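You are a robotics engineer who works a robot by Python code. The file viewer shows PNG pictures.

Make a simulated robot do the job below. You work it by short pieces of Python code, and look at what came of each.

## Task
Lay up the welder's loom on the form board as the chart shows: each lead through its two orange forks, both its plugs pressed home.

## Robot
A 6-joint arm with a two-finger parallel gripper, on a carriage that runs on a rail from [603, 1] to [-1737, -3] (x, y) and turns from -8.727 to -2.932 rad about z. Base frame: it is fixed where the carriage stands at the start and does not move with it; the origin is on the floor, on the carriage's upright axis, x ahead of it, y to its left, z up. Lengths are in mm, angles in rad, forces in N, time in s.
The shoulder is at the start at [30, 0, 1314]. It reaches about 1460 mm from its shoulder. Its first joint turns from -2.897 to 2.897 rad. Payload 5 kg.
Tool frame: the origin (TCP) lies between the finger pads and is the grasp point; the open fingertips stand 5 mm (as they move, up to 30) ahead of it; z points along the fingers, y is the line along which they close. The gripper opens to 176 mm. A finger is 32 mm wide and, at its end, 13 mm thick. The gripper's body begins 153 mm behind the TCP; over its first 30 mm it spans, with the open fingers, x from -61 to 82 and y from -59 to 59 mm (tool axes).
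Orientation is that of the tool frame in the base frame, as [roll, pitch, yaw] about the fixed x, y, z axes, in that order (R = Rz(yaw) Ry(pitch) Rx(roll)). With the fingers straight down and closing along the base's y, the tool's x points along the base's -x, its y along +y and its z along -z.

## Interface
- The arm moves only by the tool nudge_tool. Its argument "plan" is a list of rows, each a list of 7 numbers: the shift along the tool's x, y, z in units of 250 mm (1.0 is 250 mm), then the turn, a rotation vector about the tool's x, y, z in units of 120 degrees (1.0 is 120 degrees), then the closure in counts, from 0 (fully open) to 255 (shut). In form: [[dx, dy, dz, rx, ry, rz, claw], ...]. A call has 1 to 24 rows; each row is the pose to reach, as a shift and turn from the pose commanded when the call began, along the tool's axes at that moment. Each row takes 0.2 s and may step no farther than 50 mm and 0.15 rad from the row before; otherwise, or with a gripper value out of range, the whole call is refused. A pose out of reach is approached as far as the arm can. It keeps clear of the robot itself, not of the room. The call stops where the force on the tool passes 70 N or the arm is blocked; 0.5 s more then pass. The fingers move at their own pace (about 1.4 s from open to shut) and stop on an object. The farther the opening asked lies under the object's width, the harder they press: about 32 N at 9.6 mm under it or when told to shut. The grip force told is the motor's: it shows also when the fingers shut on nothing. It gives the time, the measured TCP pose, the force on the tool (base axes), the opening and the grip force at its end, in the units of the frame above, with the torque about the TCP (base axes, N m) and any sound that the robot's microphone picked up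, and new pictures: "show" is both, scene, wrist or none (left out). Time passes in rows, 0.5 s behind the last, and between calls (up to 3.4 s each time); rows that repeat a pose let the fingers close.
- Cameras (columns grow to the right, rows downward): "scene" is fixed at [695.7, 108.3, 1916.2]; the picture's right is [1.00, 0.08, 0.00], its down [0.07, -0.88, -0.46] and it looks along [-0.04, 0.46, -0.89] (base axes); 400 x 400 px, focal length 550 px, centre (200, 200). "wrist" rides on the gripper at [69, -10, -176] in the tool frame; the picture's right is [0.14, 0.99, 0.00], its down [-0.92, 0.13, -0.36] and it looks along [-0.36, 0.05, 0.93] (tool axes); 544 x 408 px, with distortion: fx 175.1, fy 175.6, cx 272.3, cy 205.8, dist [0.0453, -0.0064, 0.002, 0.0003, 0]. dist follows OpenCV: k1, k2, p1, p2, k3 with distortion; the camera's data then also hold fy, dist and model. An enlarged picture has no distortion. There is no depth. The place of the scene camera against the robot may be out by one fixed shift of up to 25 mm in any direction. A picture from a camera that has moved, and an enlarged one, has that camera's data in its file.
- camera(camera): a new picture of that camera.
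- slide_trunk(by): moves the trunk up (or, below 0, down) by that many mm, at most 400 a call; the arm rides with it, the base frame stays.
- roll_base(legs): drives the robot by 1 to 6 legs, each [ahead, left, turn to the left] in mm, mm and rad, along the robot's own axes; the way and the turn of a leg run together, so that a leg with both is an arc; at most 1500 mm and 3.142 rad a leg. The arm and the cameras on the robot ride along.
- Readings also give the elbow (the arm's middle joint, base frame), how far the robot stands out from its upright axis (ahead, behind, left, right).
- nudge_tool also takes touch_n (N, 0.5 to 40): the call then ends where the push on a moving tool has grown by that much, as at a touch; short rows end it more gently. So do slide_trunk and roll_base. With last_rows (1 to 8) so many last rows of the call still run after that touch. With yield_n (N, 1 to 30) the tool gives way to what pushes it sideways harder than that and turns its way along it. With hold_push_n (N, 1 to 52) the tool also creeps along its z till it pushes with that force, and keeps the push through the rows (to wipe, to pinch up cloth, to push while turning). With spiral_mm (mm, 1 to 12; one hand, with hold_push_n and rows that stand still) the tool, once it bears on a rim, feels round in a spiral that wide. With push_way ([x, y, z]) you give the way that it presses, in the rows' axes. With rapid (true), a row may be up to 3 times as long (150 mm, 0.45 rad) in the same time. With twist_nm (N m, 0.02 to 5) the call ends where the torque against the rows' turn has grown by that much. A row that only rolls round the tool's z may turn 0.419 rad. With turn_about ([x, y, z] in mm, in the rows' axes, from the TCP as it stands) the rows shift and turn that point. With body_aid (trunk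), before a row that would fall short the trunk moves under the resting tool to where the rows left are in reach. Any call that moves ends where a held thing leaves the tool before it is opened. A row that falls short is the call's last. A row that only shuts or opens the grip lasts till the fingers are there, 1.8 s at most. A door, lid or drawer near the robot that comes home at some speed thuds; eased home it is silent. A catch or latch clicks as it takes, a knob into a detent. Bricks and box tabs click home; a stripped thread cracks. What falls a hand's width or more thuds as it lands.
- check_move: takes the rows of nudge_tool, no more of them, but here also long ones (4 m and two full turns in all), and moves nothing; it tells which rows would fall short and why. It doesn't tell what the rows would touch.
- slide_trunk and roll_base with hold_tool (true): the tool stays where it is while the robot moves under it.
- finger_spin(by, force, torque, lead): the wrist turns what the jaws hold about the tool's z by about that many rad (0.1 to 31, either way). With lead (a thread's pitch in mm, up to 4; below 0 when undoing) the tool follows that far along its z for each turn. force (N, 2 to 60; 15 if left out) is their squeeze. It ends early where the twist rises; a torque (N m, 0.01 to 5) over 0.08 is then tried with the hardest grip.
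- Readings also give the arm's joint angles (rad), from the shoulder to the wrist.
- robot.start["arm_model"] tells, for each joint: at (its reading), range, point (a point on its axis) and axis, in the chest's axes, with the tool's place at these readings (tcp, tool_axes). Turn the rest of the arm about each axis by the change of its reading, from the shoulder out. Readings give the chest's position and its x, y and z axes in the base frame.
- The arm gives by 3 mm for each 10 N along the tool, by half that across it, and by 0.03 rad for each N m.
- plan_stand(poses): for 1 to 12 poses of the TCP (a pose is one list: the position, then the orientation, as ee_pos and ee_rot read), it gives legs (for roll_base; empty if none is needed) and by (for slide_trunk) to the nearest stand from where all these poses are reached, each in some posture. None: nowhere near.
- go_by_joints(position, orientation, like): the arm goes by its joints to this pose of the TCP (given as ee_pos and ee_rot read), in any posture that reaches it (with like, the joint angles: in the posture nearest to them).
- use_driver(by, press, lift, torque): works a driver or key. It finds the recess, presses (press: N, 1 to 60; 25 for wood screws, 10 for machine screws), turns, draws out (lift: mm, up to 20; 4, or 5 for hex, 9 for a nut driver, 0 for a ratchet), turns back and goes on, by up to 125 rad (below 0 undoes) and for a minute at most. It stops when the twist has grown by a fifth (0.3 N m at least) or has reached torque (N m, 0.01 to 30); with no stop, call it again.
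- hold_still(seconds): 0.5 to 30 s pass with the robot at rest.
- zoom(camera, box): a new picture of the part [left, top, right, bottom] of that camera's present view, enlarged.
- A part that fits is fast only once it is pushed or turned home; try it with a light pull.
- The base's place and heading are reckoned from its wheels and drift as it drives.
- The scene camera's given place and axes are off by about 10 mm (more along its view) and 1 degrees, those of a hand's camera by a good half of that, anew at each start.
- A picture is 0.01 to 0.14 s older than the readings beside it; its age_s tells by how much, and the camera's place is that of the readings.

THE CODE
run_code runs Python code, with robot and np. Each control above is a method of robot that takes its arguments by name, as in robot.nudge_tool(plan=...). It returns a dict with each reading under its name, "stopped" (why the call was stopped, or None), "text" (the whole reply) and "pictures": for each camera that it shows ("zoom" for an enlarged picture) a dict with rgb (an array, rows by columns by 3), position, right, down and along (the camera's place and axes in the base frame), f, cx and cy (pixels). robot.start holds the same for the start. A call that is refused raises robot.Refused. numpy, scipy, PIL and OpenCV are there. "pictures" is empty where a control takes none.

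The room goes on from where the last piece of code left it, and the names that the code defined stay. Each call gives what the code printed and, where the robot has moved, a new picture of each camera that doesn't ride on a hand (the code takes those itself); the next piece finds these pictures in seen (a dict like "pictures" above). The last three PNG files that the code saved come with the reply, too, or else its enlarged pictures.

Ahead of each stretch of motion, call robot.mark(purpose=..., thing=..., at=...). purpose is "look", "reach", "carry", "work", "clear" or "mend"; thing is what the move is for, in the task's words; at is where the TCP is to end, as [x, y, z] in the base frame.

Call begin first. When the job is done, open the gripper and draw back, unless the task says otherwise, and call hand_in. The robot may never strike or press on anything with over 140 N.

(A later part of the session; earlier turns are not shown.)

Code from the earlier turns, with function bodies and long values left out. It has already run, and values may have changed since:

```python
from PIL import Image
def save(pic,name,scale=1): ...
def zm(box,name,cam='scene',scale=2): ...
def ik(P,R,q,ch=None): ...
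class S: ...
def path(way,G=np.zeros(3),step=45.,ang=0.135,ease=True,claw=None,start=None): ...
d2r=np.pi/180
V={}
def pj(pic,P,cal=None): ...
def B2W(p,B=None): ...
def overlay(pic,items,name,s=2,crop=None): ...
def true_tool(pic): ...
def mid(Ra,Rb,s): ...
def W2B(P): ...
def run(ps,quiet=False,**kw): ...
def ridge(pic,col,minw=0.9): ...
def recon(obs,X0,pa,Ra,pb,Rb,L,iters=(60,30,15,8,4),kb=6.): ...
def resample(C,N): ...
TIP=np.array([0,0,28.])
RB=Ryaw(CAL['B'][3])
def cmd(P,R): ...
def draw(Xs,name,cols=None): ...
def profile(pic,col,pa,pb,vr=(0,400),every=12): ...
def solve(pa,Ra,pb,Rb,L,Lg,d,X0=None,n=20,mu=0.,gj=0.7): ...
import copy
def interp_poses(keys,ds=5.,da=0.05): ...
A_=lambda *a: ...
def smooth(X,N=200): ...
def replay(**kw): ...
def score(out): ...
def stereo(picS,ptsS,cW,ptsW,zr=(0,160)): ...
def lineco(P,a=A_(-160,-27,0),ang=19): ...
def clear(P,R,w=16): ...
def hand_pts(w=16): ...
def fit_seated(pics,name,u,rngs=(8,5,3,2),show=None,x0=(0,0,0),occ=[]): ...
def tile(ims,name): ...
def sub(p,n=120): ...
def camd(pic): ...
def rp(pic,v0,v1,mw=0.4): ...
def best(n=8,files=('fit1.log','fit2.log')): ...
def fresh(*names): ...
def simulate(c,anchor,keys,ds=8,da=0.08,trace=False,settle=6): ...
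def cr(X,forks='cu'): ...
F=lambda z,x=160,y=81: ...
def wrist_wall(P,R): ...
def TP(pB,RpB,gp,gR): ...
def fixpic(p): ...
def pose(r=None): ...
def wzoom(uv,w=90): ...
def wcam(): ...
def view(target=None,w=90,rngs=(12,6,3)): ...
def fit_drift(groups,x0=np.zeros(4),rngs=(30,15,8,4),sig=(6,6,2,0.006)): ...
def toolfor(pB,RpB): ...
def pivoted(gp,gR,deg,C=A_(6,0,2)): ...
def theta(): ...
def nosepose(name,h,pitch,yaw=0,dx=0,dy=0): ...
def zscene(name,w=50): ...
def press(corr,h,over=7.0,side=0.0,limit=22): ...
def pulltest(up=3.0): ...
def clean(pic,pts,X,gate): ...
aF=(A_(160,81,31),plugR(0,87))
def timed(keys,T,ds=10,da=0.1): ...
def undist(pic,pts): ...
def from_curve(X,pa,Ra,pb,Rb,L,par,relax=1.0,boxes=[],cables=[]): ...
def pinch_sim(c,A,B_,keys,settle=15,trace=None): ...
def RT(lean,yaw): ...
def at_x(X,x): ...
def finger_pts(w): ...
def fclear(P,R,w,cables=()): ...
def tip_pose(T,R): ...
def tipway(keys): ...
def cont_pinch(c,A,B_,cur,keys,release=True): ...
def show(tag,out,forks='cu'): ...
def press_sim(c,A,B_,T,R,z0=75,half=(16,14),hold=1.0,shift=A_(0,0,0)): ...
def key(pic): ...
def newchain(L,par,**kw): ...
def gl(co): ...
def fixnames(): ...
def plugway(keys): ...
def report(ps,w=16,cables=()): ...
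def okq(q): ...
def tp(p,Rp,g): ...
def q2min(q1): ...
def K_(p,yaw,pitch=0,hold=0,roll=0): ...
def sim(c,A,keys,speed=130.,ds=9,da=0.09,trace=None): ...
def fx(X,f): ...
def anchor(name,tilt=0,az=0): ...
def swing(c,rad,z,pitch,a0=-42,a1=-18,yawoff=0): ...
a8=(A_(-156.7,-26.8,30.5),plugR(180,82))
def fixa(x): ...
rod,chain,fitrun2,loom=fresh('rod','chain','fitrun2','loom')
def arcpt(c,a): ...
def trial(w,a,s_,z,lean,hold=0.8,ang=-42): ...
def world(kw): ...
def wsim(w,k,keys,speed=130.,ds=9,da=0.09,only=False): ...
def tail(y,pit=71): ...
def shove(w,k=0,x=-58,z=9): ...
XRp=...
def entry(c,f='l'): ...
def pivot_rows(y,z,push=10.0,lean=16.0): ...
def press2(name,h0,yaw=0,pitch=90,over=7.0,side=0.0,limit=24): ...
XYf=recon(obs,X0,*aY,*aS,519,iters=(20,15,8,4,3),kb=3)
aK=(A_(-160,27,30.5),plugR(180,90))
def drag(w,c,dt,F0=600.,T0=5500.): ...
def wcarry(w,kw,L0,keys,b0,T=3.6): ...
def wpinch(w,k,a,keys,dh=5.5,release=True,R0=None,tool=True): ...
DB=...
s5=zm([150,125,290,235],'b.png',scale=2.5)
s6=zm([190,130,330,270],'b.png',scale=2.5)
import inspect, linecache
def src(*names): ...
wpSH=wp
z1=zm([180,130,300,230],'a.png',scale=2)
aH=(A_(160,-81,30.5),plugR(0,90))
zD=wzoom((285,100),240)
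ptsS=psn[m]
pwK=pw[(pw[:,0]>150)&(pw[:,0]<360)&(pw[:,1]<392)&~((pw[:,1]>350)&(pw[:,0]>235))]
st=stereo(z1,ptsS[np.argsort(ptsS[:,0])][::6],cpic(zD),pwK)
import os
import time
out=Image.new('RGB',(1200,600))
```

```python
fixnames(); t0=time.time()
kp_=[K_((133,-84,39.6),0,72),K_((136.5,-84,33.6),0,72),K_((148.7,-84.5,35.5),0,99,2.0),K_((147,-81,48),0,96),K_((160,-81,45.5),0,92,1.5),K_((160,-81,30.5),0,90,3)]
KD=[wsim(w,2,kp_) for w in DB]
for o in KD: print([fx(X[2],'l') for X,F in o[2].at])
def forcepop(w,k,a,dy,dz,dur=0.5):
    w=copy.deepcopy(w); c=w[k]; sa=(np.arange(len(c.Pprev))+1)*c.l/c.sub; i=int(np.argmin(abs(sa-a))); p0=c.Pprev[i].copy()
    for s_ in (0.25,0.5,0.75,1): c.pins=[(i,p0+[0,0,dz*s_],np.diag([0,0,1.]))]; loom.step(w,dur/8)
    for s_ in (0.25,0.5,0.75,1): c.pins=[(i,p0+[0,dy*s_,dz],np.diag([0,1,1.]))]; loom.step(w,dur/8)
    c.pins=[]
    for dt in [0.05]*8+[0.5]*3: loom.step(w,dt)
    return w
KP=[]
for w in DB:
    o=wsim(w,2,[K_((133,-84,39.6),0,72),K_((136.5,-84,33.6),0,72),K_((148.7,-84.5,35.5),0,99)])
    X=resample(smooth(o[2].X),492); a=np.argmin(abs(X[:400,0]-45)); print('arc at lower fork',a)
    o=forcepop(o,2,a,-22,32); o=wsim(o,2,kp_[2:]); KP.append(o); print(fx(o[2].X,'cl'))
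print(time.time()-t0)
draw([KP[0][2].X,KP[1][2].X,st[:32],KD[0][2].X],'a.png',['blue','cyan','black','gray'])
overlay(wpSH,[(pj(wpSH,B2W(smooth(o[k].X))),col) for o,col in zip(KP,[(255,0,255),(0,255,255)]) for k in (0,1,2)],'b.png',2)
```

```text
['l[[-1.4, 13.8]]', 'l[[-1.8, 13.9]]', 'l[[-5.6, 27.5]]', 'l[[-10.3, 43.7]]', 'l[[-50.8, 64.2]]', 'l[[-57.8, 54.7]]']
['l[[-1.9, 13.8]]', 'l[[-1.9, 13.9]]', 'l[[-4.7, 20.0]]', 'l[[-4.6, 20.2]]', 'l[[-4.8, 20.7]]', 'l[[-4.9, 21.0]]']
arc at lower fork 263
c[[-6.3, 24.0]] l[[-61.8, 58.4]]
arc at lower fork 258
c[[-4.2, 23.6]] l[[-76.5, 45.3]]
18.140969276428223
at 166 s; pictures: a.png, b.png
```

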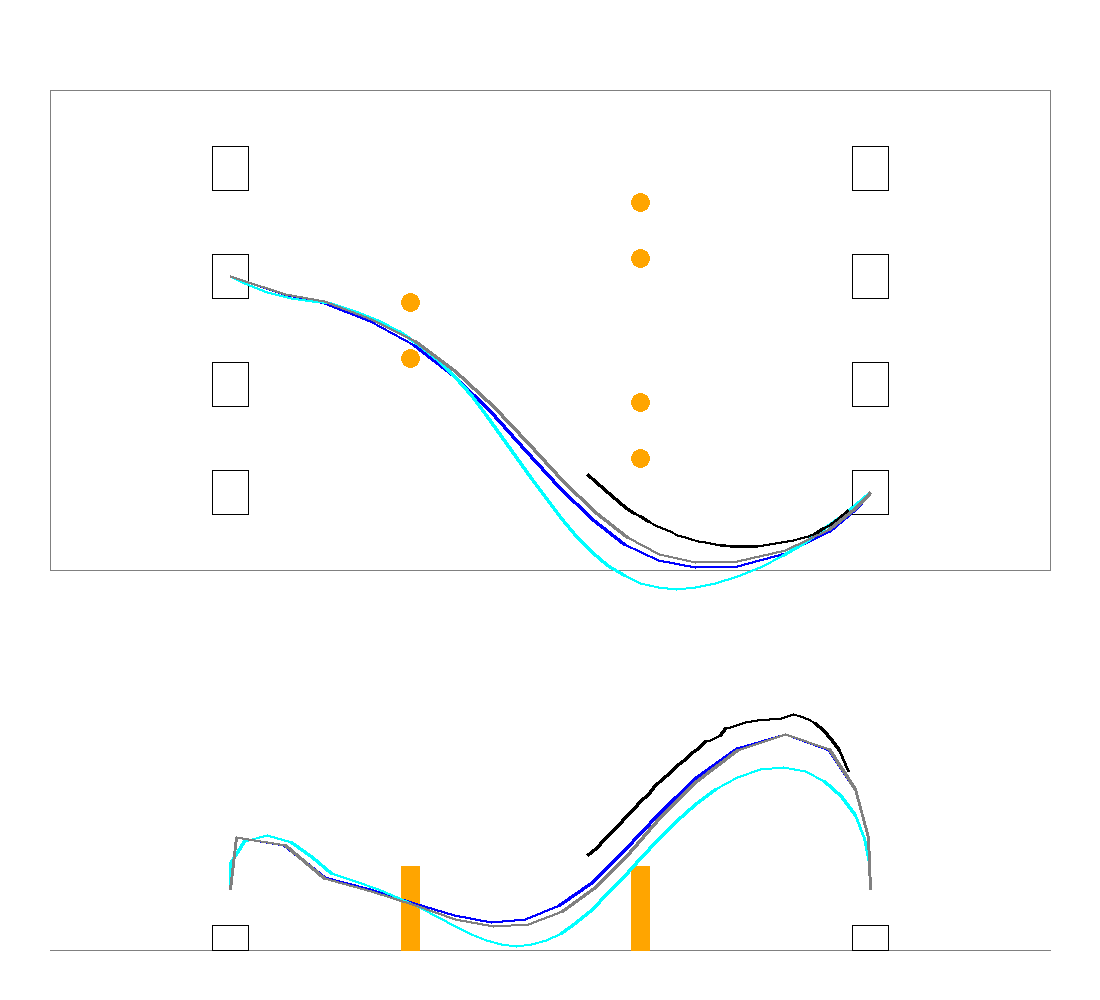

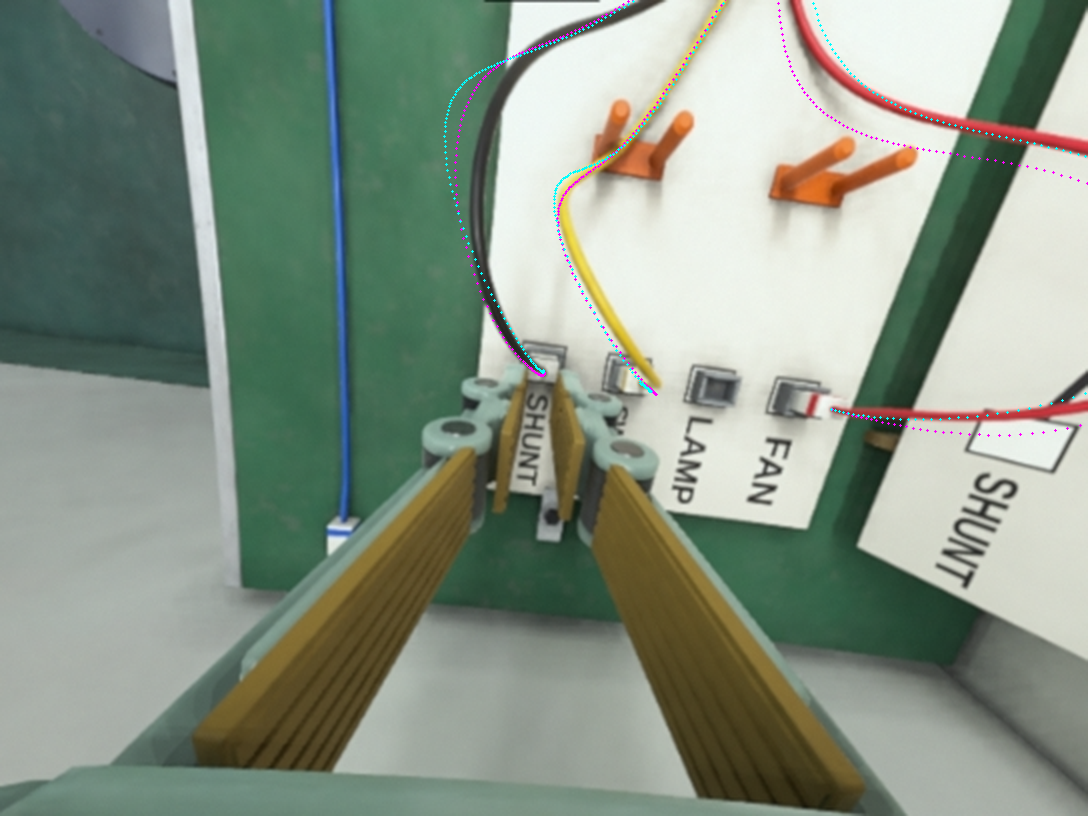

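```python
fixnames(); t0=time.time()
X0=resample(smooth(KD[0][2].X),51)
zF=wzoom((300,30),110); pF=ridge(zF,'black',2.0); pF=pF[pF[:,1]>12]
obs=[(z1,ptsS),(zD,pwK),(zF,pF),(s5,clean(s5,ridge(s5,'black',0.6),X0[6:14],8))]
XKp=recon(obs,X0,*aK,*aH,492,iters=(40,20,10,5,3),kb=4); print(cr(XKp,'cl'))
for a in range(240,420,20): print(a,*[np.round(v) for v in arcpt(XKp,a)],'|',*[np.round(v) for v in arcpt(KD[0][2],a)],'|',*[np.round(v) for v in arcpt(KP[1][2],a)])
draw([XKp,KD[0][2].X,st[:32],XYf],'a.png',['black','gray','blue','gold'])
KW=[KD[0],KP[1]]
print(time.time()-t0)
```

```text
{'c': [(-24.5, 51.4)], 'l': [(-43.4, 74.0)]}
240 [ 18. -72.  47.] -34.0 -43.0 | [  8. -77.  20.] -22.0 -46.0 | [  2. -90.   7.] -17.0 -52.0
260 [ 31. -83.  59.] -38.0 -39.0 | [ 21. -89.  29.] -32.0 -43.0 | [  14. -104.   14.] -28.0 -47.0
280 [ 43. -92.  72.] -41.0 -33.0 | [  33. -100.   41.] -40.0 -37.0 | [  26. -116.   25.] -38.0 -39.0
300 [ 56. -99.  85.] -41.0 -25.0 | [  45. -108.   55.] -45.0 -28.0 | [  39. -124.   38.] -44.0 -27.0
320 [  70. -104.   98.] -37.0 -16.0 | [  58. -113.   69.] -46.0 -17.0 | [  52. -128.   53.] -46.0 -12.0
340 [  87. -107.  109.] -28.0 -6.0 | [  72. -116.   83.] -43.0 -6.0 | [  66. -130.   67.] -42.0 2.0
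360 [ 105. -108.  116.] -15.0 3.0 | [  87. -116.   96.] -34.0 3.0 | [  81. -127.   79.] -33.0 14.0
380 [ 124. -105.  117.] 8.0 15.0 | [ 105. -114.  105.] -18.0 13.0 | [  98. -122.   88.] -18.0 22.0
400 [ 143. -103.  114.] 23.0 16.0 | [ 124. -108.  107.] 7.0 22.0 | [ 116. -113.   91.] 2.0 29.0
7.917900323867798
at 166 s; pictures: a.png
```

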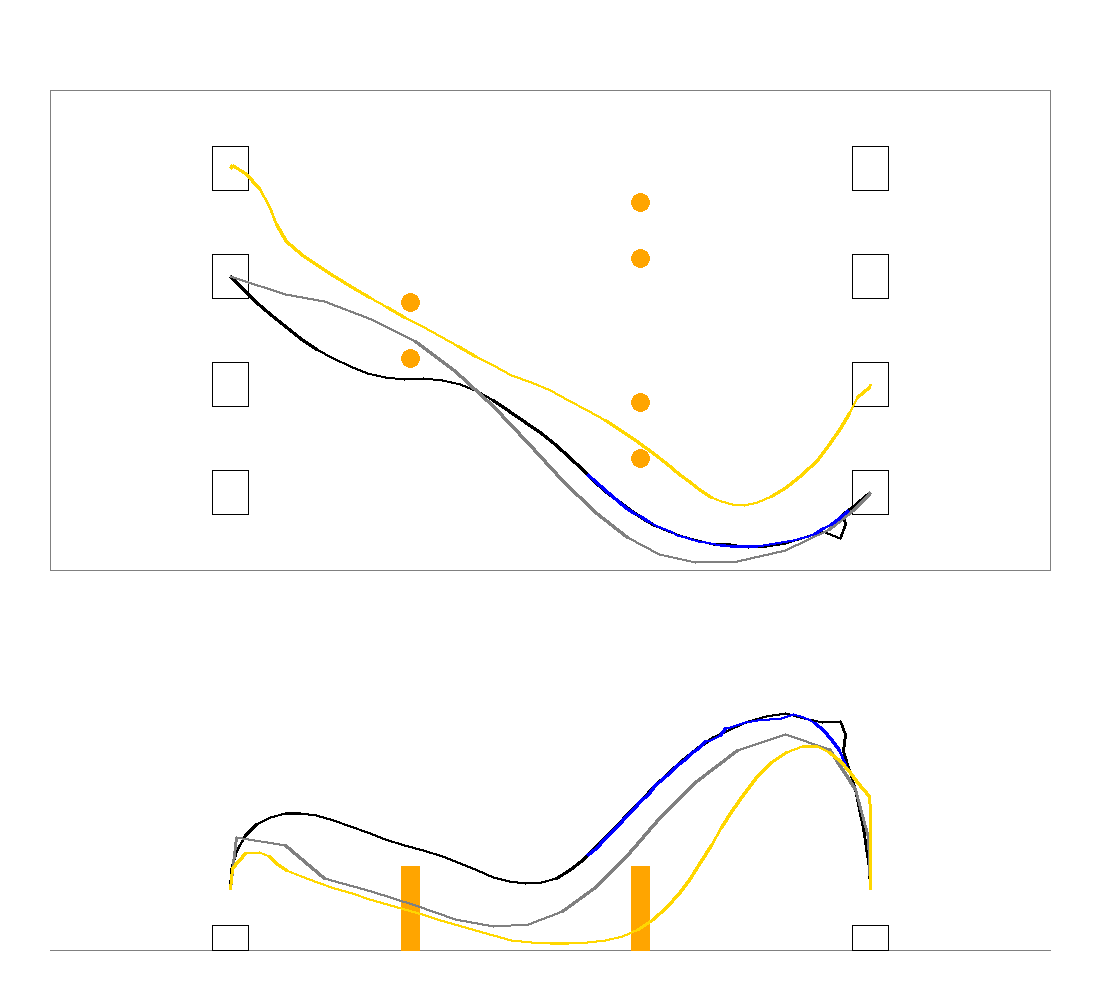

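```python
fixnames(); t0=time.time()
w47=V[47]['w']; p47=ridge(w47,'black',0.5); p47=p47[(p47[:,0]>335)&(p47[:,0]<385)&(p47[:,1]<40)]
obs=[(z1,ptsS[ptsS[:,0]<300]),(zD,pwK),(zF,pF),(w47,p47)]
XKp=recon(obs,X0,*aK,*aH,492,iters=(40,20,10,5,3),kb=4); print(cr(XKp,'cl'),len(p47))
for a in range(280,420,20): print(a,*[np.round(v) for v in arcpt(XKp,a)])
draw([XKp,KD[0][2].X,st[:32],XYf,KD[0][1].X],'a.png',['black','gray','blue','gold','green'])
def ktrial(w,a,x,y,z,lean,yaw,hold=1.0):
    p,sl_,hd_=arcpt(w[2],a); r1=max(a-262,45)*0.78
    k1=A_(45+r1*np.cos(0.42),-49-r1*np.sin(0.42),max(p[2]-5,75))
    k2=A_(45+r1*np.cos(0.5),-49-r1*np.sin(0.5),50)
    T=A_(x,y,z+16*abs(np.sin(lean*d2r)))
    keys=[(k1,RT(sl_*0.8,-24),0.7),(k2,RT(sl_*0.45+lean*0.2,-27),0.6),(T,RT(lean,yaw),0.9),(T,RT(lean,yaw),hold)]
    return wpinch(w,2,a,keys)
o=ktrial(KW[0],335,95,-98,3,0,-35); print(time.time()-t0)
print(entry(o[2]),'held',fx(o[2].held,'cl'),fx(o[1].held,'cl'),'after',fx(o[2].X,'cl'),fx(o[1].X,'cl'))
draw([o[2].held,o[2].X,o[1].held,o[1].X,KW[0][1].X],'b.png',['gray','black','orange','gold','green'])
```

```text
{'c': [(-1.6, 41.0)], 'l': [(-43.5, 74.0)]} 42
280 [ 38. -89.  67.] -41.0 -36.0
300 [ 51. -97.  80.] -42.0 -28.0
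320 [  65. -103.   94.] -39.0 -19.0
340 [  80. -107.  106.] -31.0 -8.0
360 [  98. -108.  114.] -19.0 -1.0
380 [ 118. -106.  118.] 1.0 12.0
400 [ 135. -101.  112.] 47.0 -1.0
12.333155393600464
(5, (-31.3, 42.4)) held c[[4.6, 22.8]] l[[-5.7, 7.7]] c[[7.5, 19.1]] l[[-5.7, 2.0]] after c[[3.6, 21.6]] l[[-5.7, 8.3]] c[[7.6, 19.1]] l[[-5.4, 2.8]]
at 166 s; pictures: a.png, b.png
```

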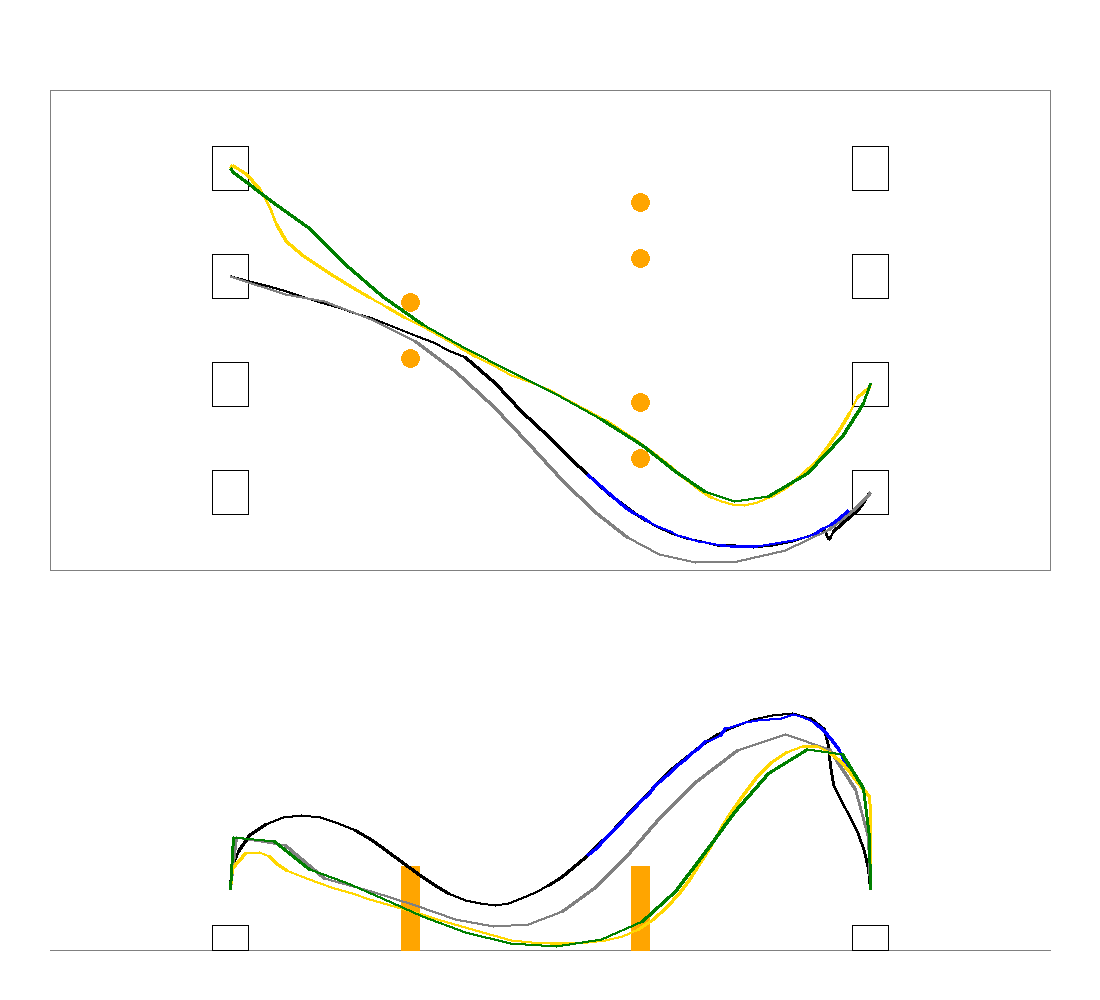

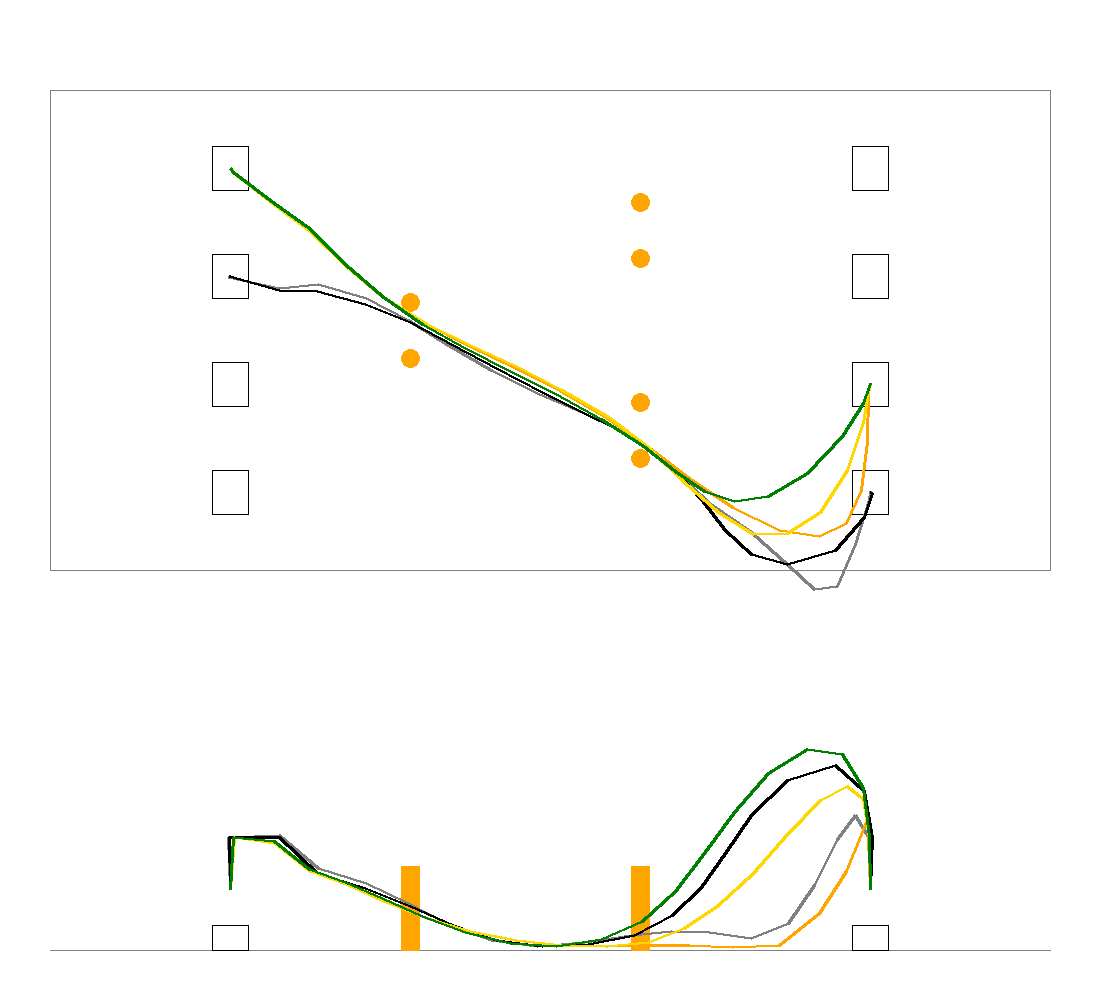

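```python
fixnames(); t0=time.time(); RES=[]
for a,x,y,z,lean,yaw in [(335,95,-98,4,0,-35),(335,105,-92,4,0,-25),(325,95,-90,4,0,-30),(325,85,-92,4,0,-35),(345,105,-95,4,0,-30),(345,112,-88,4,0,-20),(335,100,-90,12,0,-28),(335,100,-90,20,-10,-28),(315,85,-85,4,0,-30),(355,110,-95,4,0,-25)]:
    for m_,w in enumerate(KW):
        o=ktrial(w,a,x,y,z,lean,yaw); RES.append(o)
        print((a,x,y,z,lean,yaw),m_,'held',fx(o[2].held,'cl'),'| after K',fx(o[2].X,'cl'),'Y',fx(o[1].X,'cl'),'F %.0f'%np.linalg.norm(o[2].fend))
    if time.time()-t0>250: break
print(time.time()-t0)
```

```text
(335, 95, -98, 4, 0, -35) 0 held c[[4.8, 22.9]] l[[-5.6, 8.2]] | after K c[[3.6, 21.5]] l[[-5.7, 8.3]] Y c[[7.7, 19.1]] l[[-5.4, 2.8]] F 402
(335, 95, -98, 4, 0, -35) 1 held c[[-2.9, 27.8]] l[[-28.1, 3.9]] | after K c[[-5.6, 25.2]] l[[-74.2, 27.3]] Y c[[2.8, 23.9]] l[[-58.3, 28.2]] F 288
(335, 105, -92, 4, 0, -25) 0 held c[[1.7, 20.4]] l[[-7.9, 8.3]] | after K c[[1.3, 20.7]] l[[-7.5, 6.9]] Y c[[6.9, 19.7]] l[[-5.7, 2.4]] F 399
(335, 105, -92, 4, 0, -25) 1 held c[[-5.6, 27.6]] l[[-28.0, 3.5]] | after K c[[-5.6, 23.6]] l[[-65.7, 23.0]] Y c[[-3.2, 28.3]] l[[-62.1, 27.3]] F 299
(325, 95, -90, 4, 0, -30) 0 held c[[6.6, 23.5]] l[[-1.6, 2.9]] | after K c[[7.4, 23.7]] l[[-2.9, 3.9]] Y c[[7.0, 19.1]] l[[-6.4, 12.8]] F 492
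(325, 95, -90, 4, 0, -30) 1 held c[[0.7, 25.5]] l[[-5.7, 7.7]] | after K c[[1.4, 25.1]] l[[-6.2, 14.3]] Y c[[7.1, 24.7]] l[[-4.7, 8.6]] F 359
(325, 85, -92, 4, 0, -35) 0 held c[[8.5, 23.6]] l[[-0.5, 4.2]] | after K c[[7.8, 23.6]] l[[-4.1, 7.7]] Y c[[7.3, 19.0]] l[[-6.2, 2.7]] F 339
(325, 85, -92, 4, 0, -35) 1 held c[[-36.1, 20.1]] l[[-5.3, 9.6]] | after K c[[-21.1, 26.1]] l[[-6.4, 15.6]] Y c[[7.0, 25.3]] l[[-4.9, 6.4]] F 352
(345, 105, -95, 4, 0, -30) 0 held c[[-3.2, 26.2]] l[[-23.4, 3.1]] | after K c[[-0.7, 23.8]] l[[-51.0, 12.1]] Y c[[7.1, 20.1]] l[[-6.1, 2.2]] F 296
(345, 105, -95, 4, 0, -30) 1 held c[[-2.8, 30.1]] l[[-24.2, 3.0]] | after K c[[-5.8, 25.9]] l[[-68.5, 26.1]] Y c[[4.2, 25.3]] l[[-60.4, 28.8]] F 292
(345, 112, -88, 4, 0, -20) 0 held c[[-4.2, 25.7]] l[[-23.4, 3.8]] | after K c[[-0.5, 23.7]] l[[-48.3, 9.7]] Y c[[7.3, 20.1]] l[[-6.0, 2.4]] F 307
(345, 112, -88, 4, 0, -20) 1 held c[[-3.7, 29.0]] l[[-26.3, 2.7]] | after K c[[-5.2, 24.2]] l[[-68.4, 19.6]] Y c[[-3.3, 28.8]] l[[-60.9, 25.0]] F 298
(335, 100, -90, 12, 0, -28) 0 held c[[3.7, 22.3]] l[[-6.1, 11.7]] | after K c[[0.8, 21.6]] l[[-7.5, 7.4]] Y c[[7.4, 19.0]] l[[-5.7, 2.8]] F 402
(335, 100, -90, 12, 0, -28) 1 held c[[-3.9, 23.9]] l[[-26.0, 7.3]] | after K c[[-5.7, 24.8]] l[[-67.8, 27.4]] Y c[[3.9, 24.0]] l[[-59.4, 29.7]] F 288
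(335, 100, -90, 20, -10, -28) 0 held c[[3.0, 21.6]] l[[-6.1, 11.8]] | after K c[[0.6, 21.6]] l[[-7.5, 9.4]] Y c[[7.3, 19.1]] l[[-5.8, 4.5]] F 397
(335, 100, -90, 20, -10, -28) 1 held c[[-4.4, 22.8]] l[[-25.9, 9.1]] | after K c[[-5.7, 24.7]] l[[-63.6, 28.6]] Y c[[4.3, 23.9]] l[[-59.7, 31.2]] F 287
(315, 85, -85, 4, 0, -30) 0 held c[[7.6, 23.6]] l[[-4.6, 8.4]] | after K c[[7.5, 23.7]] l[[-3.7, 7.4]] Y c[[7.5, 19.1]] l[[-5.5, 3.2]] F 352
(315, 85, -85, 4, 0, -30) 1 held c[[1.5, 24.0]] l[[-4.1, 11.3]] | after K c[[1.8, 23.8]] l[[-5.2, 18.1]] Y c[[7.4, 23.3]] l[[-4.7, 11.1]] F 343
(355, 110, -95, 4, 0, -25) 0 held c[[6.0, 23.6]] l[[-34.4, 4.8]] | after K c[[2.0, 22.7]] l[[-54.9, 10.0]] Y c[[7.3, 19.9]] l[[-6.0, 4.2]] F 286
(355, 110, -95, 4, 0, -25) 1 held c[[-74.7, 24.9]] l[[-31.8, 3.8]] | after K c[[-67.8, 21.5]] l[[-87.9, 17.3]] Y c[[6.3, 23.4]] l[[-6.8, 30.1]] F 248
137.68596386909485
at 166 s; pictures: none, as the robot has not moved
```

```python
fixnames(); t0=time.time()
def morph(w,k,X,arcs,n=6,dt=0.1):
    w=copy.deepcopy(w); c=w[k]; sa=(np.arange(len(c.Pprev))+1)*c.l/c.sub; Lc=c.l*c.n
    C=resample(X,600); Lx=np.linalg.norm(np.diff(C,axis=0),axis=1).sum()
    idx=[int(np.argmin(abs(sa-a))) for a in arcs]; tg=[C[int(round(np.clip((Lx-(Lc-sa[i]))/Lx,0,1)*599))] for i in idx]; p0=c.Pprev[idx].copy()
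    for s_ in list(np.linspace(0,1,n+1)[1:])+[1,1]:
        c.pins=[(i,p+(t-p)*s_,np.eye(3)*0.02) for i,p,t in zip(idx,p0,tg)]; loom.step(w,dt)
    c.pins=[]; return w
KM=[morph(w,2,XKp,(245,285,325,365)) for w in KW]
print([fx(w[2].X,'cl') for w in KM],[arcpt(w[2],322) for w in KM])
def kseq(w,a,keys,k=2):
    o=wpinch(w,k,a,[(A_(*p),RT(l_,y_),d_) for p,l_,y_,d_ in keys]); return o
def ent(c,f):
    k=[cr(X,f)[f][0] for X in c.tr]
    for i in range(1,len(k)):
        if k[i][1]<44<=k[i-1][1]: return k[i]
PL={'A':(322,[((69,-60,90),-36,-24,0.8),((86,-66,48),-22,-24,0.6),((93,-78,22),-8,-28,0.4),((96,-88,4),0,-30,0.4),((96,-88,4),0,-30,1.0)]),
    'B':(322,[((69,-66,90),-36,-32,0.8),((83,-75,48),-22,-36,0.6),((90,-85,22),-8,-36,0.4),((94,-91,4),0,-33,0.4),((94,-91,4),0,-33,1.0)]),
    'C':(330,[((75,-62,94),-33,-24,0.8),((93,-69,50),-20,-24,0.6),((101,-78,22),-8,-24,0.4),((106,-86,4),0,-22,0.4),((106,-86,4),0,-22,1.0)]),
    'D':(312,[((62,-57,84),-38,-24,0.8),((78,-63,46),-24,-24,0.6),((86,-72,22),-8,-28,0.4),((91,-82,4),0,-28,0.4),((91,-82,4),0,-28,1.0)])}
OUTK={}
for n_,(a,keys) in PL.items():
    for m_,w in enumerate(KM):
        o=kseq(w,a,keys); OUTK[n_,m_]=o
        print(n_,m_,'entry',ent(o[2],'l'),'max c %.0f'%max(cr(X,'c')['c'][0][1] for X in o[2].tr),'held',fx(o[2].held,'cl'),'| after K',fx(o[2].X,'cl'),'Y',fx(o[1].X,'cl'))
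print(time.time()-t0)
o=OUTK['A',0]; o1=OUTK['A',1]; draw([o[2].held,o[2].X,o[1].held,o[1].X,o1[2].X,o1[1].X],'b.png',['gray','black','orange','gold','blue','green'])
```

```text
['c[[-4.3, 22.6]] l[[-44.2, 74.5]]', 'c[[-3.1, 24.2]] l[[-44.5, 75.4]]'] [(array([  62.77, -102.68,   92.29]), np.float64(-39.38495519202614), np.float64(-18.83845772447142)), (array([  65.99, -104.29,   97.08]), np.float64(-38.907541784813695), np.float64(-16.960042456810296))]
A 0 entry (1.1, 43.2) max c 23 held c[[3.4, 22.8]] l[[-1.3, 3.4]] | after K c[[6.7, 23.6]] l[[-6.0, 4.0]] Y c[[6.9, 19.2]] l[[-6.5, 13.2]]
A 1 entry (-1.8, 38.4) max c 25 held c[[0.6, 24.7]] l[[-5.3, 7.9]] | after K c[[1.2, 24.7]] l[[-6.1, 12.8]] Y c[[7.1, 23.9]] l[[-5.0, 5.9]]
B 0 entry (2.4, 43.6) max c 25 held c[[3.2, 25.1]] l[[-3.7, 4.3]] | after K c[[4.7, 24.6]] l[[-4.5, 5.9]] Y c[[6.4, 20.0]] l[[-6.9, 2.4]]
B 1 entry (-1.3, 38.0) max c 26 held c[[0.2, 25.6]] l[[-5.8, 6.8]] | after K c[[1.2, 25.3]] l[[-6.0, 11.9]] Y c[[7.0, 24.6]] l[[-4.4, 5.7]]
C 0 entry (1.9, 43.1) max c 23 held c[[2.6, 23.3]] l[[-4.5, 9.9]] | after K c[[4.8, 23.7]] l[[-1.4, 1.8]] Y c[[7.5, 19.4]] l[[-5.7, 4.1]]
C 1 entry (-1.4, 41.4) max c 25 held c[[0.4, 24.8]] l[[-6.5, 7.8]] | after K c[[0.8, 25.0]] l[[-6.4, 10.2]] Y c[[6.6, 24.2]] l[[-5.8, 4.6]]
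D 0 entry (2.2, 40.5) max c 29 held c[[2.6, 28.7]] l[[-0.9, 12.7]] | after K c[[5.8, 23.3]] l[[-5.9, 4.7]] Y c[[6.9, 19.0]] l[[-6.5, 13.4]]
D 1 entry (-0.8, 43.1) max c 24 held c[[-0.4, 24.2]] l[[-2.4, 7.9]] | after K c[[0.8, 23.9]] l[[-5.6, 14.9]] Y c[[7.2, 22.9]] l[[-4.9, 9.9]]
57.71955060958862
at 166 s; pictures: b.png
```

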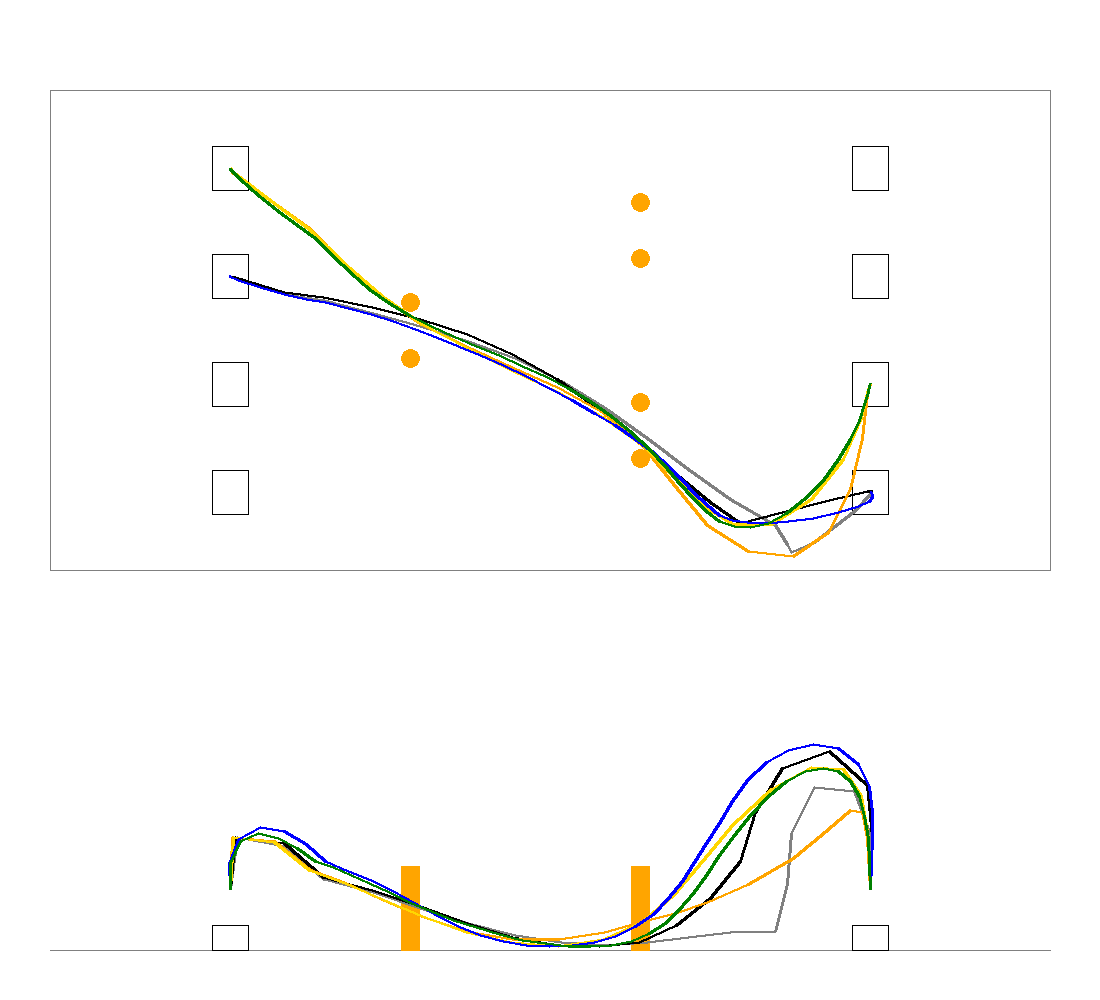

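```python
fixnames()
XKq=XKp.copy()
# replace the poorly seen right leg by the measured points
Cr=np.vstack([smooth(XKp)[:int(200*372/492)],st[23:32],A_(155,-85.5,70),A_(159,-82,50),A_(160,-81,30.5)]); XKp=resample(Cr,51)
print(np.linalg.norm(np.diff(Cr,axis=0),axis=1).sum())
p,sl_,hd_=arcpt(XKp,326); print(p,sl_,hd_)
Rk=RT(sl_,hd_); Tk=p+5.5*Rk[:,2]
S.off=(A_(1.8,-1.3,0.5),np.eye(3))
R0_=RB.T@S.R; T0=W2B(S.seat+S.off[0]+S.R@TIP); print(T0)
way=tipway([(T0+[3,0,22],R0_),(T0+[8,0,62],R0_),(A_(178,-85,122),mid(R0_,Rk,0.12)),(A_(140,-98,146),mid(R0_,Rk,0.4)),(A_(85,-101,143),mid(R0_,Rk,0.8)),(Tk-30*Rk[:,2],Rk)])
ps=path(way,G=TIP,step=30,ang=0.12,start=(S.seat,S.R)); ps=[(p_,r_,c_) for (p_,r_,_),c_ in zip(ps,[213]*4+[218]+[222]*20)]
report(ps,25,[XKp,XYf,XRp]); print([wrist_wall(p_,r_)[0] for p_,r_,c_ in ps])
for T,l_,y_ in (((72,-61,92),-34,-24),((90,-68,49),-21,-24),((97,-78,22),-8,-26),((101,-87,4),0,-26)):
    P,R=cmd(*tip_pose(A_(*T),RT(l_,y_))); print(clear(P,R,4),fclear(P,R,4),ik(P,R,np.array(S.last['joint angles']))[0])
```

```text
490.15196379474315
[  69.47 -104.36   97.31] -37.61376165054805 -16.036607028317917
[175.74 -81.04  17.43]
[178. -81.  33.] 213 {'chart': 195, 'wall': 51, 'posts': 112, 'board': 31, 'table': 43} {'cab0': 10.4, 'cab1': 9.8, 'cab2': 127.0} [0.18 1.41 0.1  0.99 0.75]
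[182. -81.  62.] 213 {'chart': 204, 'wall': 46, 'posts': 120, 'board': 60, 'table': 72} {'cab0': 11.8, 'cab1': 19.6, 'cab2': 130.8} [0.18 1.39 0.1  1.04 0.76]
[183. -81.  92.] 213 {'chart': 214, 'wall': 51, 'posts': 130, 'board': 90, 'table': 102} {'cab0': 16.7, 'cab1': 22.1, 'cab2': 139.1} [0.17 1.38 0.08 1.06 0.79]
[179. -85. 120.] 213 {'chart': 229, 'wall': 70, 'posts': 139, 'board': 119, 'table': 131} {'cab0': 24.5, 'cab1': 31.1, 'cab2': 150.2} [0.15 1.42 0.02 1.03 0.86]
[164. -91. 137.] 218 {'chart': 242, 'wall': 108, 'posts': 139, 'board': 136, 'table': 148} {'cab0': 25.7, 'cab1': 36.3, 'cab2': 160.3} [ 0.1   1.51 -0.09  0.95  1.  ]
[141. -98. 146.] 222 {'chart': 251, 'wall': 153, 'posts': 130, 'board': 143, 'table': 155} {'cab0': 24.9, 'cab1': 39.0, 'cab2': 169.6} [ 0.05  1.61 -0.23  0.87  1.19]
[ 122. -100.  146.] 222 {'chart': 251, 'wall': 195, 'posts': 118, 'board': 141, 'table': 153} {'cab0': 23.4, 'cab1': 39.8, 'cab2': 168.8} [-0.02  1.68 -0.39  0.82  1.41]
[ 103. -101.  145.] 222 {'chart': 251, 'wall': 238, 'posts': 107, 'board': 138, 'table': 150} {'cab0': 25.8, 'cab1': 44.2, 'cab2': 166.6} [-0.09  1.75 -0.56  0.8   1.65]
[  83. -101.  142.] 222 {'chart': 248, 'wall': 259, 'posts': 98, 'board': 134, 'table': 146} {'cab0': 30.4, 'cab1': 51.0, 'cab2': 163.9} [-0.16  1.8  -0.73  0.82  1.89]
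[  63. -101.  126.] 222 {'chart': 237, 'wall': 279, 'posts': 77, 'board': 117, 'table': 129} {'cab0': 27.4, 'cab1': 48.8, 'cab2': 146.5} [-0.22  1.84 -0.87  0.85  2.12]
[  55. -100.  117.] 222 {'chart': 229, 'wall': 287, 'posts': 67, 'board': 107, 'table': 119} {'cab0': 25.5, 'cab1': 48.0, 'cab2': 137.9} [-0.25  1.86 -0.92  0.87  2.21]
every row is in reach
[70, 66, 74, 100, 154, 217, 276, 331, 384, 431, 450]
{'chart': 174, 'wall': 273, 'posts': 42, 'board': 83, 'table': 95} {'posts': np.float64(41.8), 'board': np.float64(82.6)} [-0.22  0.71  0.    1.68 -0.76  0.94  2.15]
{'chart': 184, 'wall': 242, 'posts': 24, 'board': 43, 'table': 55} {'posts': np.float64(22.6), 'board': np.float64(42.8)} [-0.11  0.72  0.    1.68 -0.53  0.79  1.9 ]
{'chart': 189, 'wall': 190, 'posts': 27, 'board': 19, 'table': 31} {'posts': np.float64(26.6), 'board': np.float64(19.3)} [ 0.    0.73  0.    1.67 -0.21  0.73  1.6 ]
{'chart': 198, 'wall': 159, 'posts': 36, 'board': 4, 'table': 16} {'posts': np.float64(34.5), 'board': np.float64(3.5)} [0.07 0.75 0.   1.67 0.   0.72 1.37]
at 166 s; pictures: scene
```

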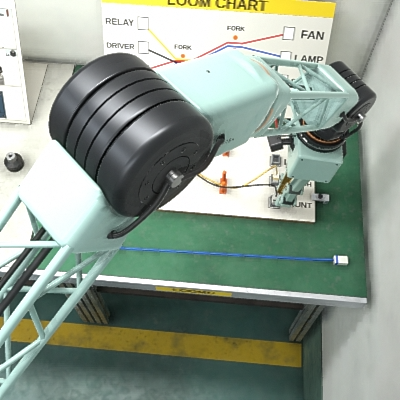

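```python
robot.mark(purpose='clear',thing='right plug of the black lead',at=[float(v) for v in ps[2][0]])
r=run([(S.seat,S.R,255),(S.seat,S.R,213)]+ps[:3],quiet=True)
robot.mark(purpose='mend',thing='black lead, which slipped out of the lower fork',at=[float(v) for v in ps[-1][0]])
r=run(ps[3:])
wp,zc,zs=view(); Pt,Rt=true_tool(wp); save(wp,'w.png',2); s2=zm([110,80,330,260],'b.png',scale=2.5); wpK=wp
```

```text
t 170.0 pos [701.8, 668.9, 971.5] rot [-3.141, 0.662, 2.864] F [-0.7, -1.2, 1.0] M [-0.02, 0.02, 0.01] w 22.8 gf 0.1 q [-0.246, 0.623, 0.0, 1.859, -0.932, 0.873, 2.215] | stopped: None
    {"joints allow a turn about the tool's z of": [0.698, -5.236]}
   off cmd [ 3.16 -0.56 -0.31] [-0.11 -0.3   0.03]
view: n 482 med 0.17 inl 0.96 dv [-0.38 -0.22 -1.29 -5.5   1.43  3.41]
true-cmd [ 1.47 -1.1   0.65] [  2.43 -11.9    1.93] true-read [-1.68 -0.54  0.96]
at 170 s; pictures: scene, w.png, b.png
```

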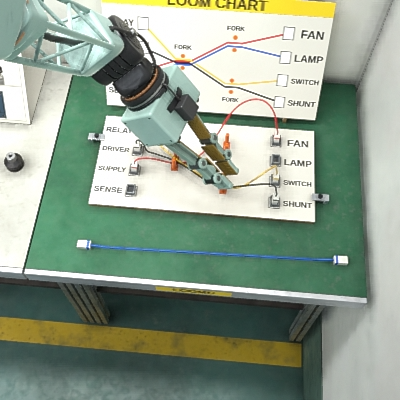

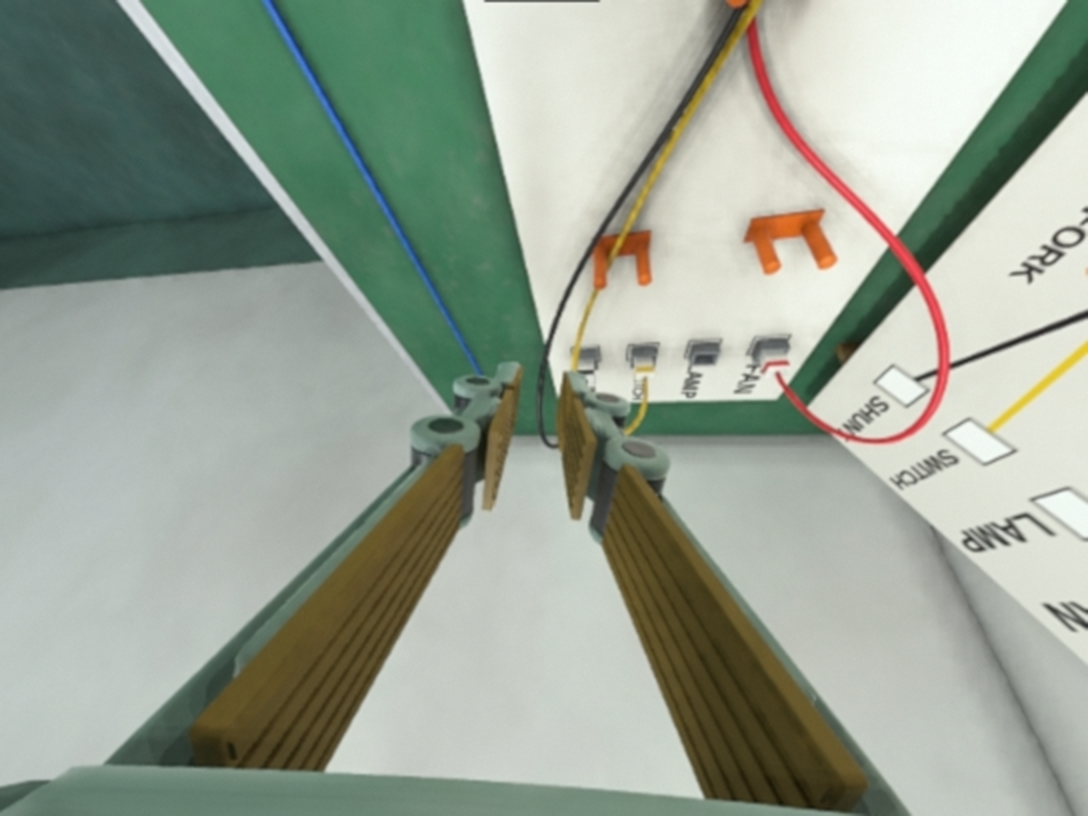

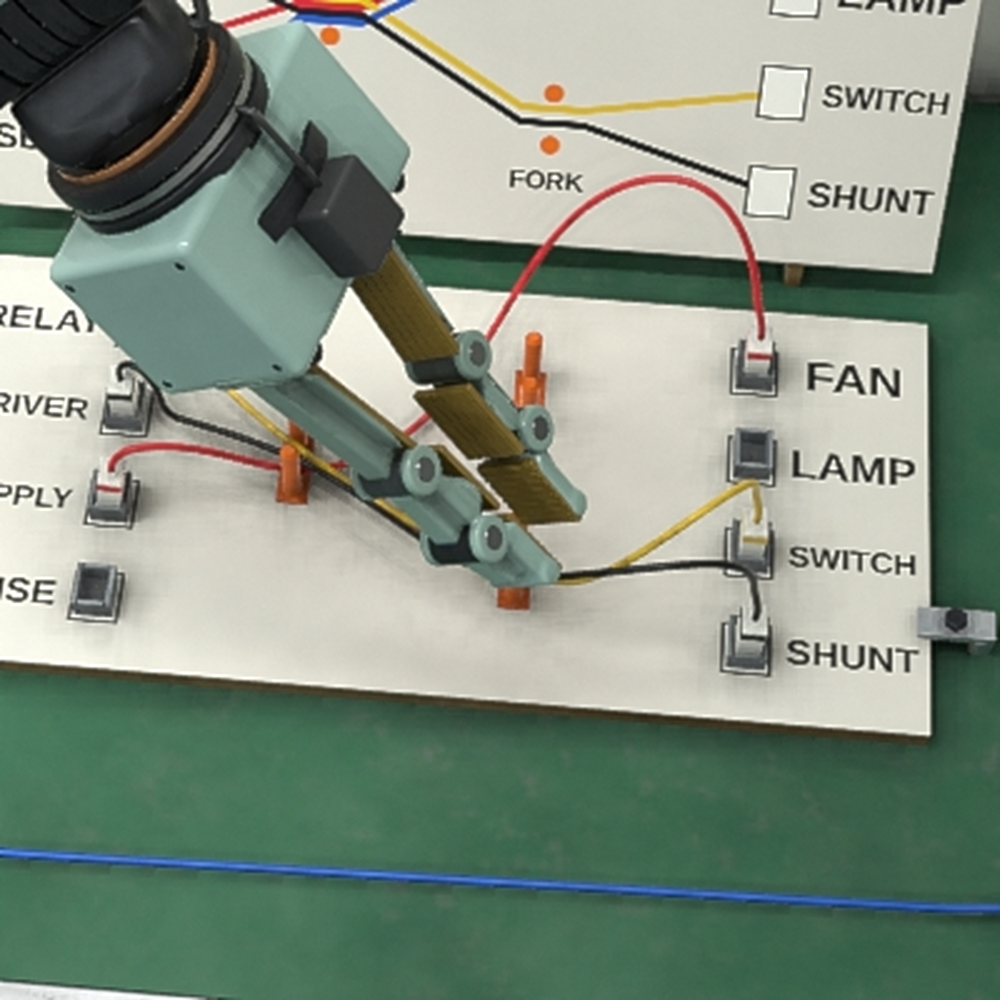

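```python
fixnames()
zKa=wzoom((305,130),170); zKb=wzoom((345,50),130); zRa=wzoom((430,160),170); zRb=wzoom((400,70),170)
sK=zm([120,130,290,215],'c.png',scale=1) if False else robot.zoom(camera='scene',box=[200,130,290,220])['pictures']['zoom']
sL=robot.zoom(camera='scene',box=[125,115,205,195])['pictures']['zoom']; sR=robot.zoom(camera='scene',box=[200,85,290,175])['pictures']['zoom']
Xg=resample(smooth(KM[0][2].X),51)
obs=[(zKa,clean(zKa,ridge(zKa,'black',0.8),Xg[15:42],8)),(zKb,clean(zKb,ridge(zKb,'black',1.2),Xg[12:30],12)),(sK,clean(sK,ridge(sK,'black',0.8),Xg[33:48],6)),(sL,clean(sL,ridge(sL,'black',0.8),Xg[5:22],7))]
XKp2=recon(obs,Xg,*aK,*aH,491,iters=(12,8,5,3),kb=3); print(cr(XKp2,'cl')); print(arcpt(XKp2,326),arcpt(XKp,326))
obs=[(zRa,ridge(zRa,'red',1.0)),(zRb,ridge(zRb,'red',1.0)),(sR,clean(sR,ridge(sR,'red',0.8),XRp[15:-2],15)),(sL,clean(sL,ridge(sL,'red',0.8),XRp[1:25],15))]
obs=[(p_,clean(p_,q_,XRp[1:-2],25)) for p_,q_ in obs]
XRp2=recon(obs,XRp,*a8,*aF,493,iters=(20,12,8,5,3),kb=3); print(cr(XRp2,'cu'))
for a in range(240,400,20): print(a,*[np.round(v) for v in arcpt(XRp2,a)])
draw([XKp2,XKp,XRp2,XRp,XYf],'a.png',['black','gray','red','pink','gold'])
out=Image.new('RGB',(1400,700))
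out.paste(overlay(sL,[(pj(sL,B2W(smooth(XKp2))),(0,255,255)),(pj(sL,B2W(smooth(XRp2))),(0,255,0))],None,2).resize((700,700)),(0,0))
out.paste(overlay(zKa,[(pj(zKa,B2W(smooth(XKp2))),(0,255,255))],None,2).resize((700,525)),(700,0)); out.save('b.png')
```

```text
{'c': [(4.3, 2.6)], 'l': [(-46.5, 89.3)]}
(array([  67.41, -100.47,   91.17]), np.float64(-30.265232996069955), np.float64(-8.460836888575331)) (array([  69.47, -104.36,   97.31]), np.float64(-37.61376165054805), np.float64(-16.036607028317917))
{'c': [(-5.7, 12.2)], 'u': [(46.8, 67.3)]}
240 [21. 64. 34.] -38.0 53.0
260 [30. 77. 46.] -39.0 54.0
280 [39. 89. 59.] -40.0 52.0
300 [ 49. 101.  72.] -40.0 42.0
320 [ 61. 109.  85.] -42.0 26.0
340 [ 75. 113.  98.] -43.0 5.0
360 [ 90. 112. 111.] -32.0 -10.0
380 [109. 109. 117.] -1.0 -11.0
at 170 s; pictures: a.png, b.png
```

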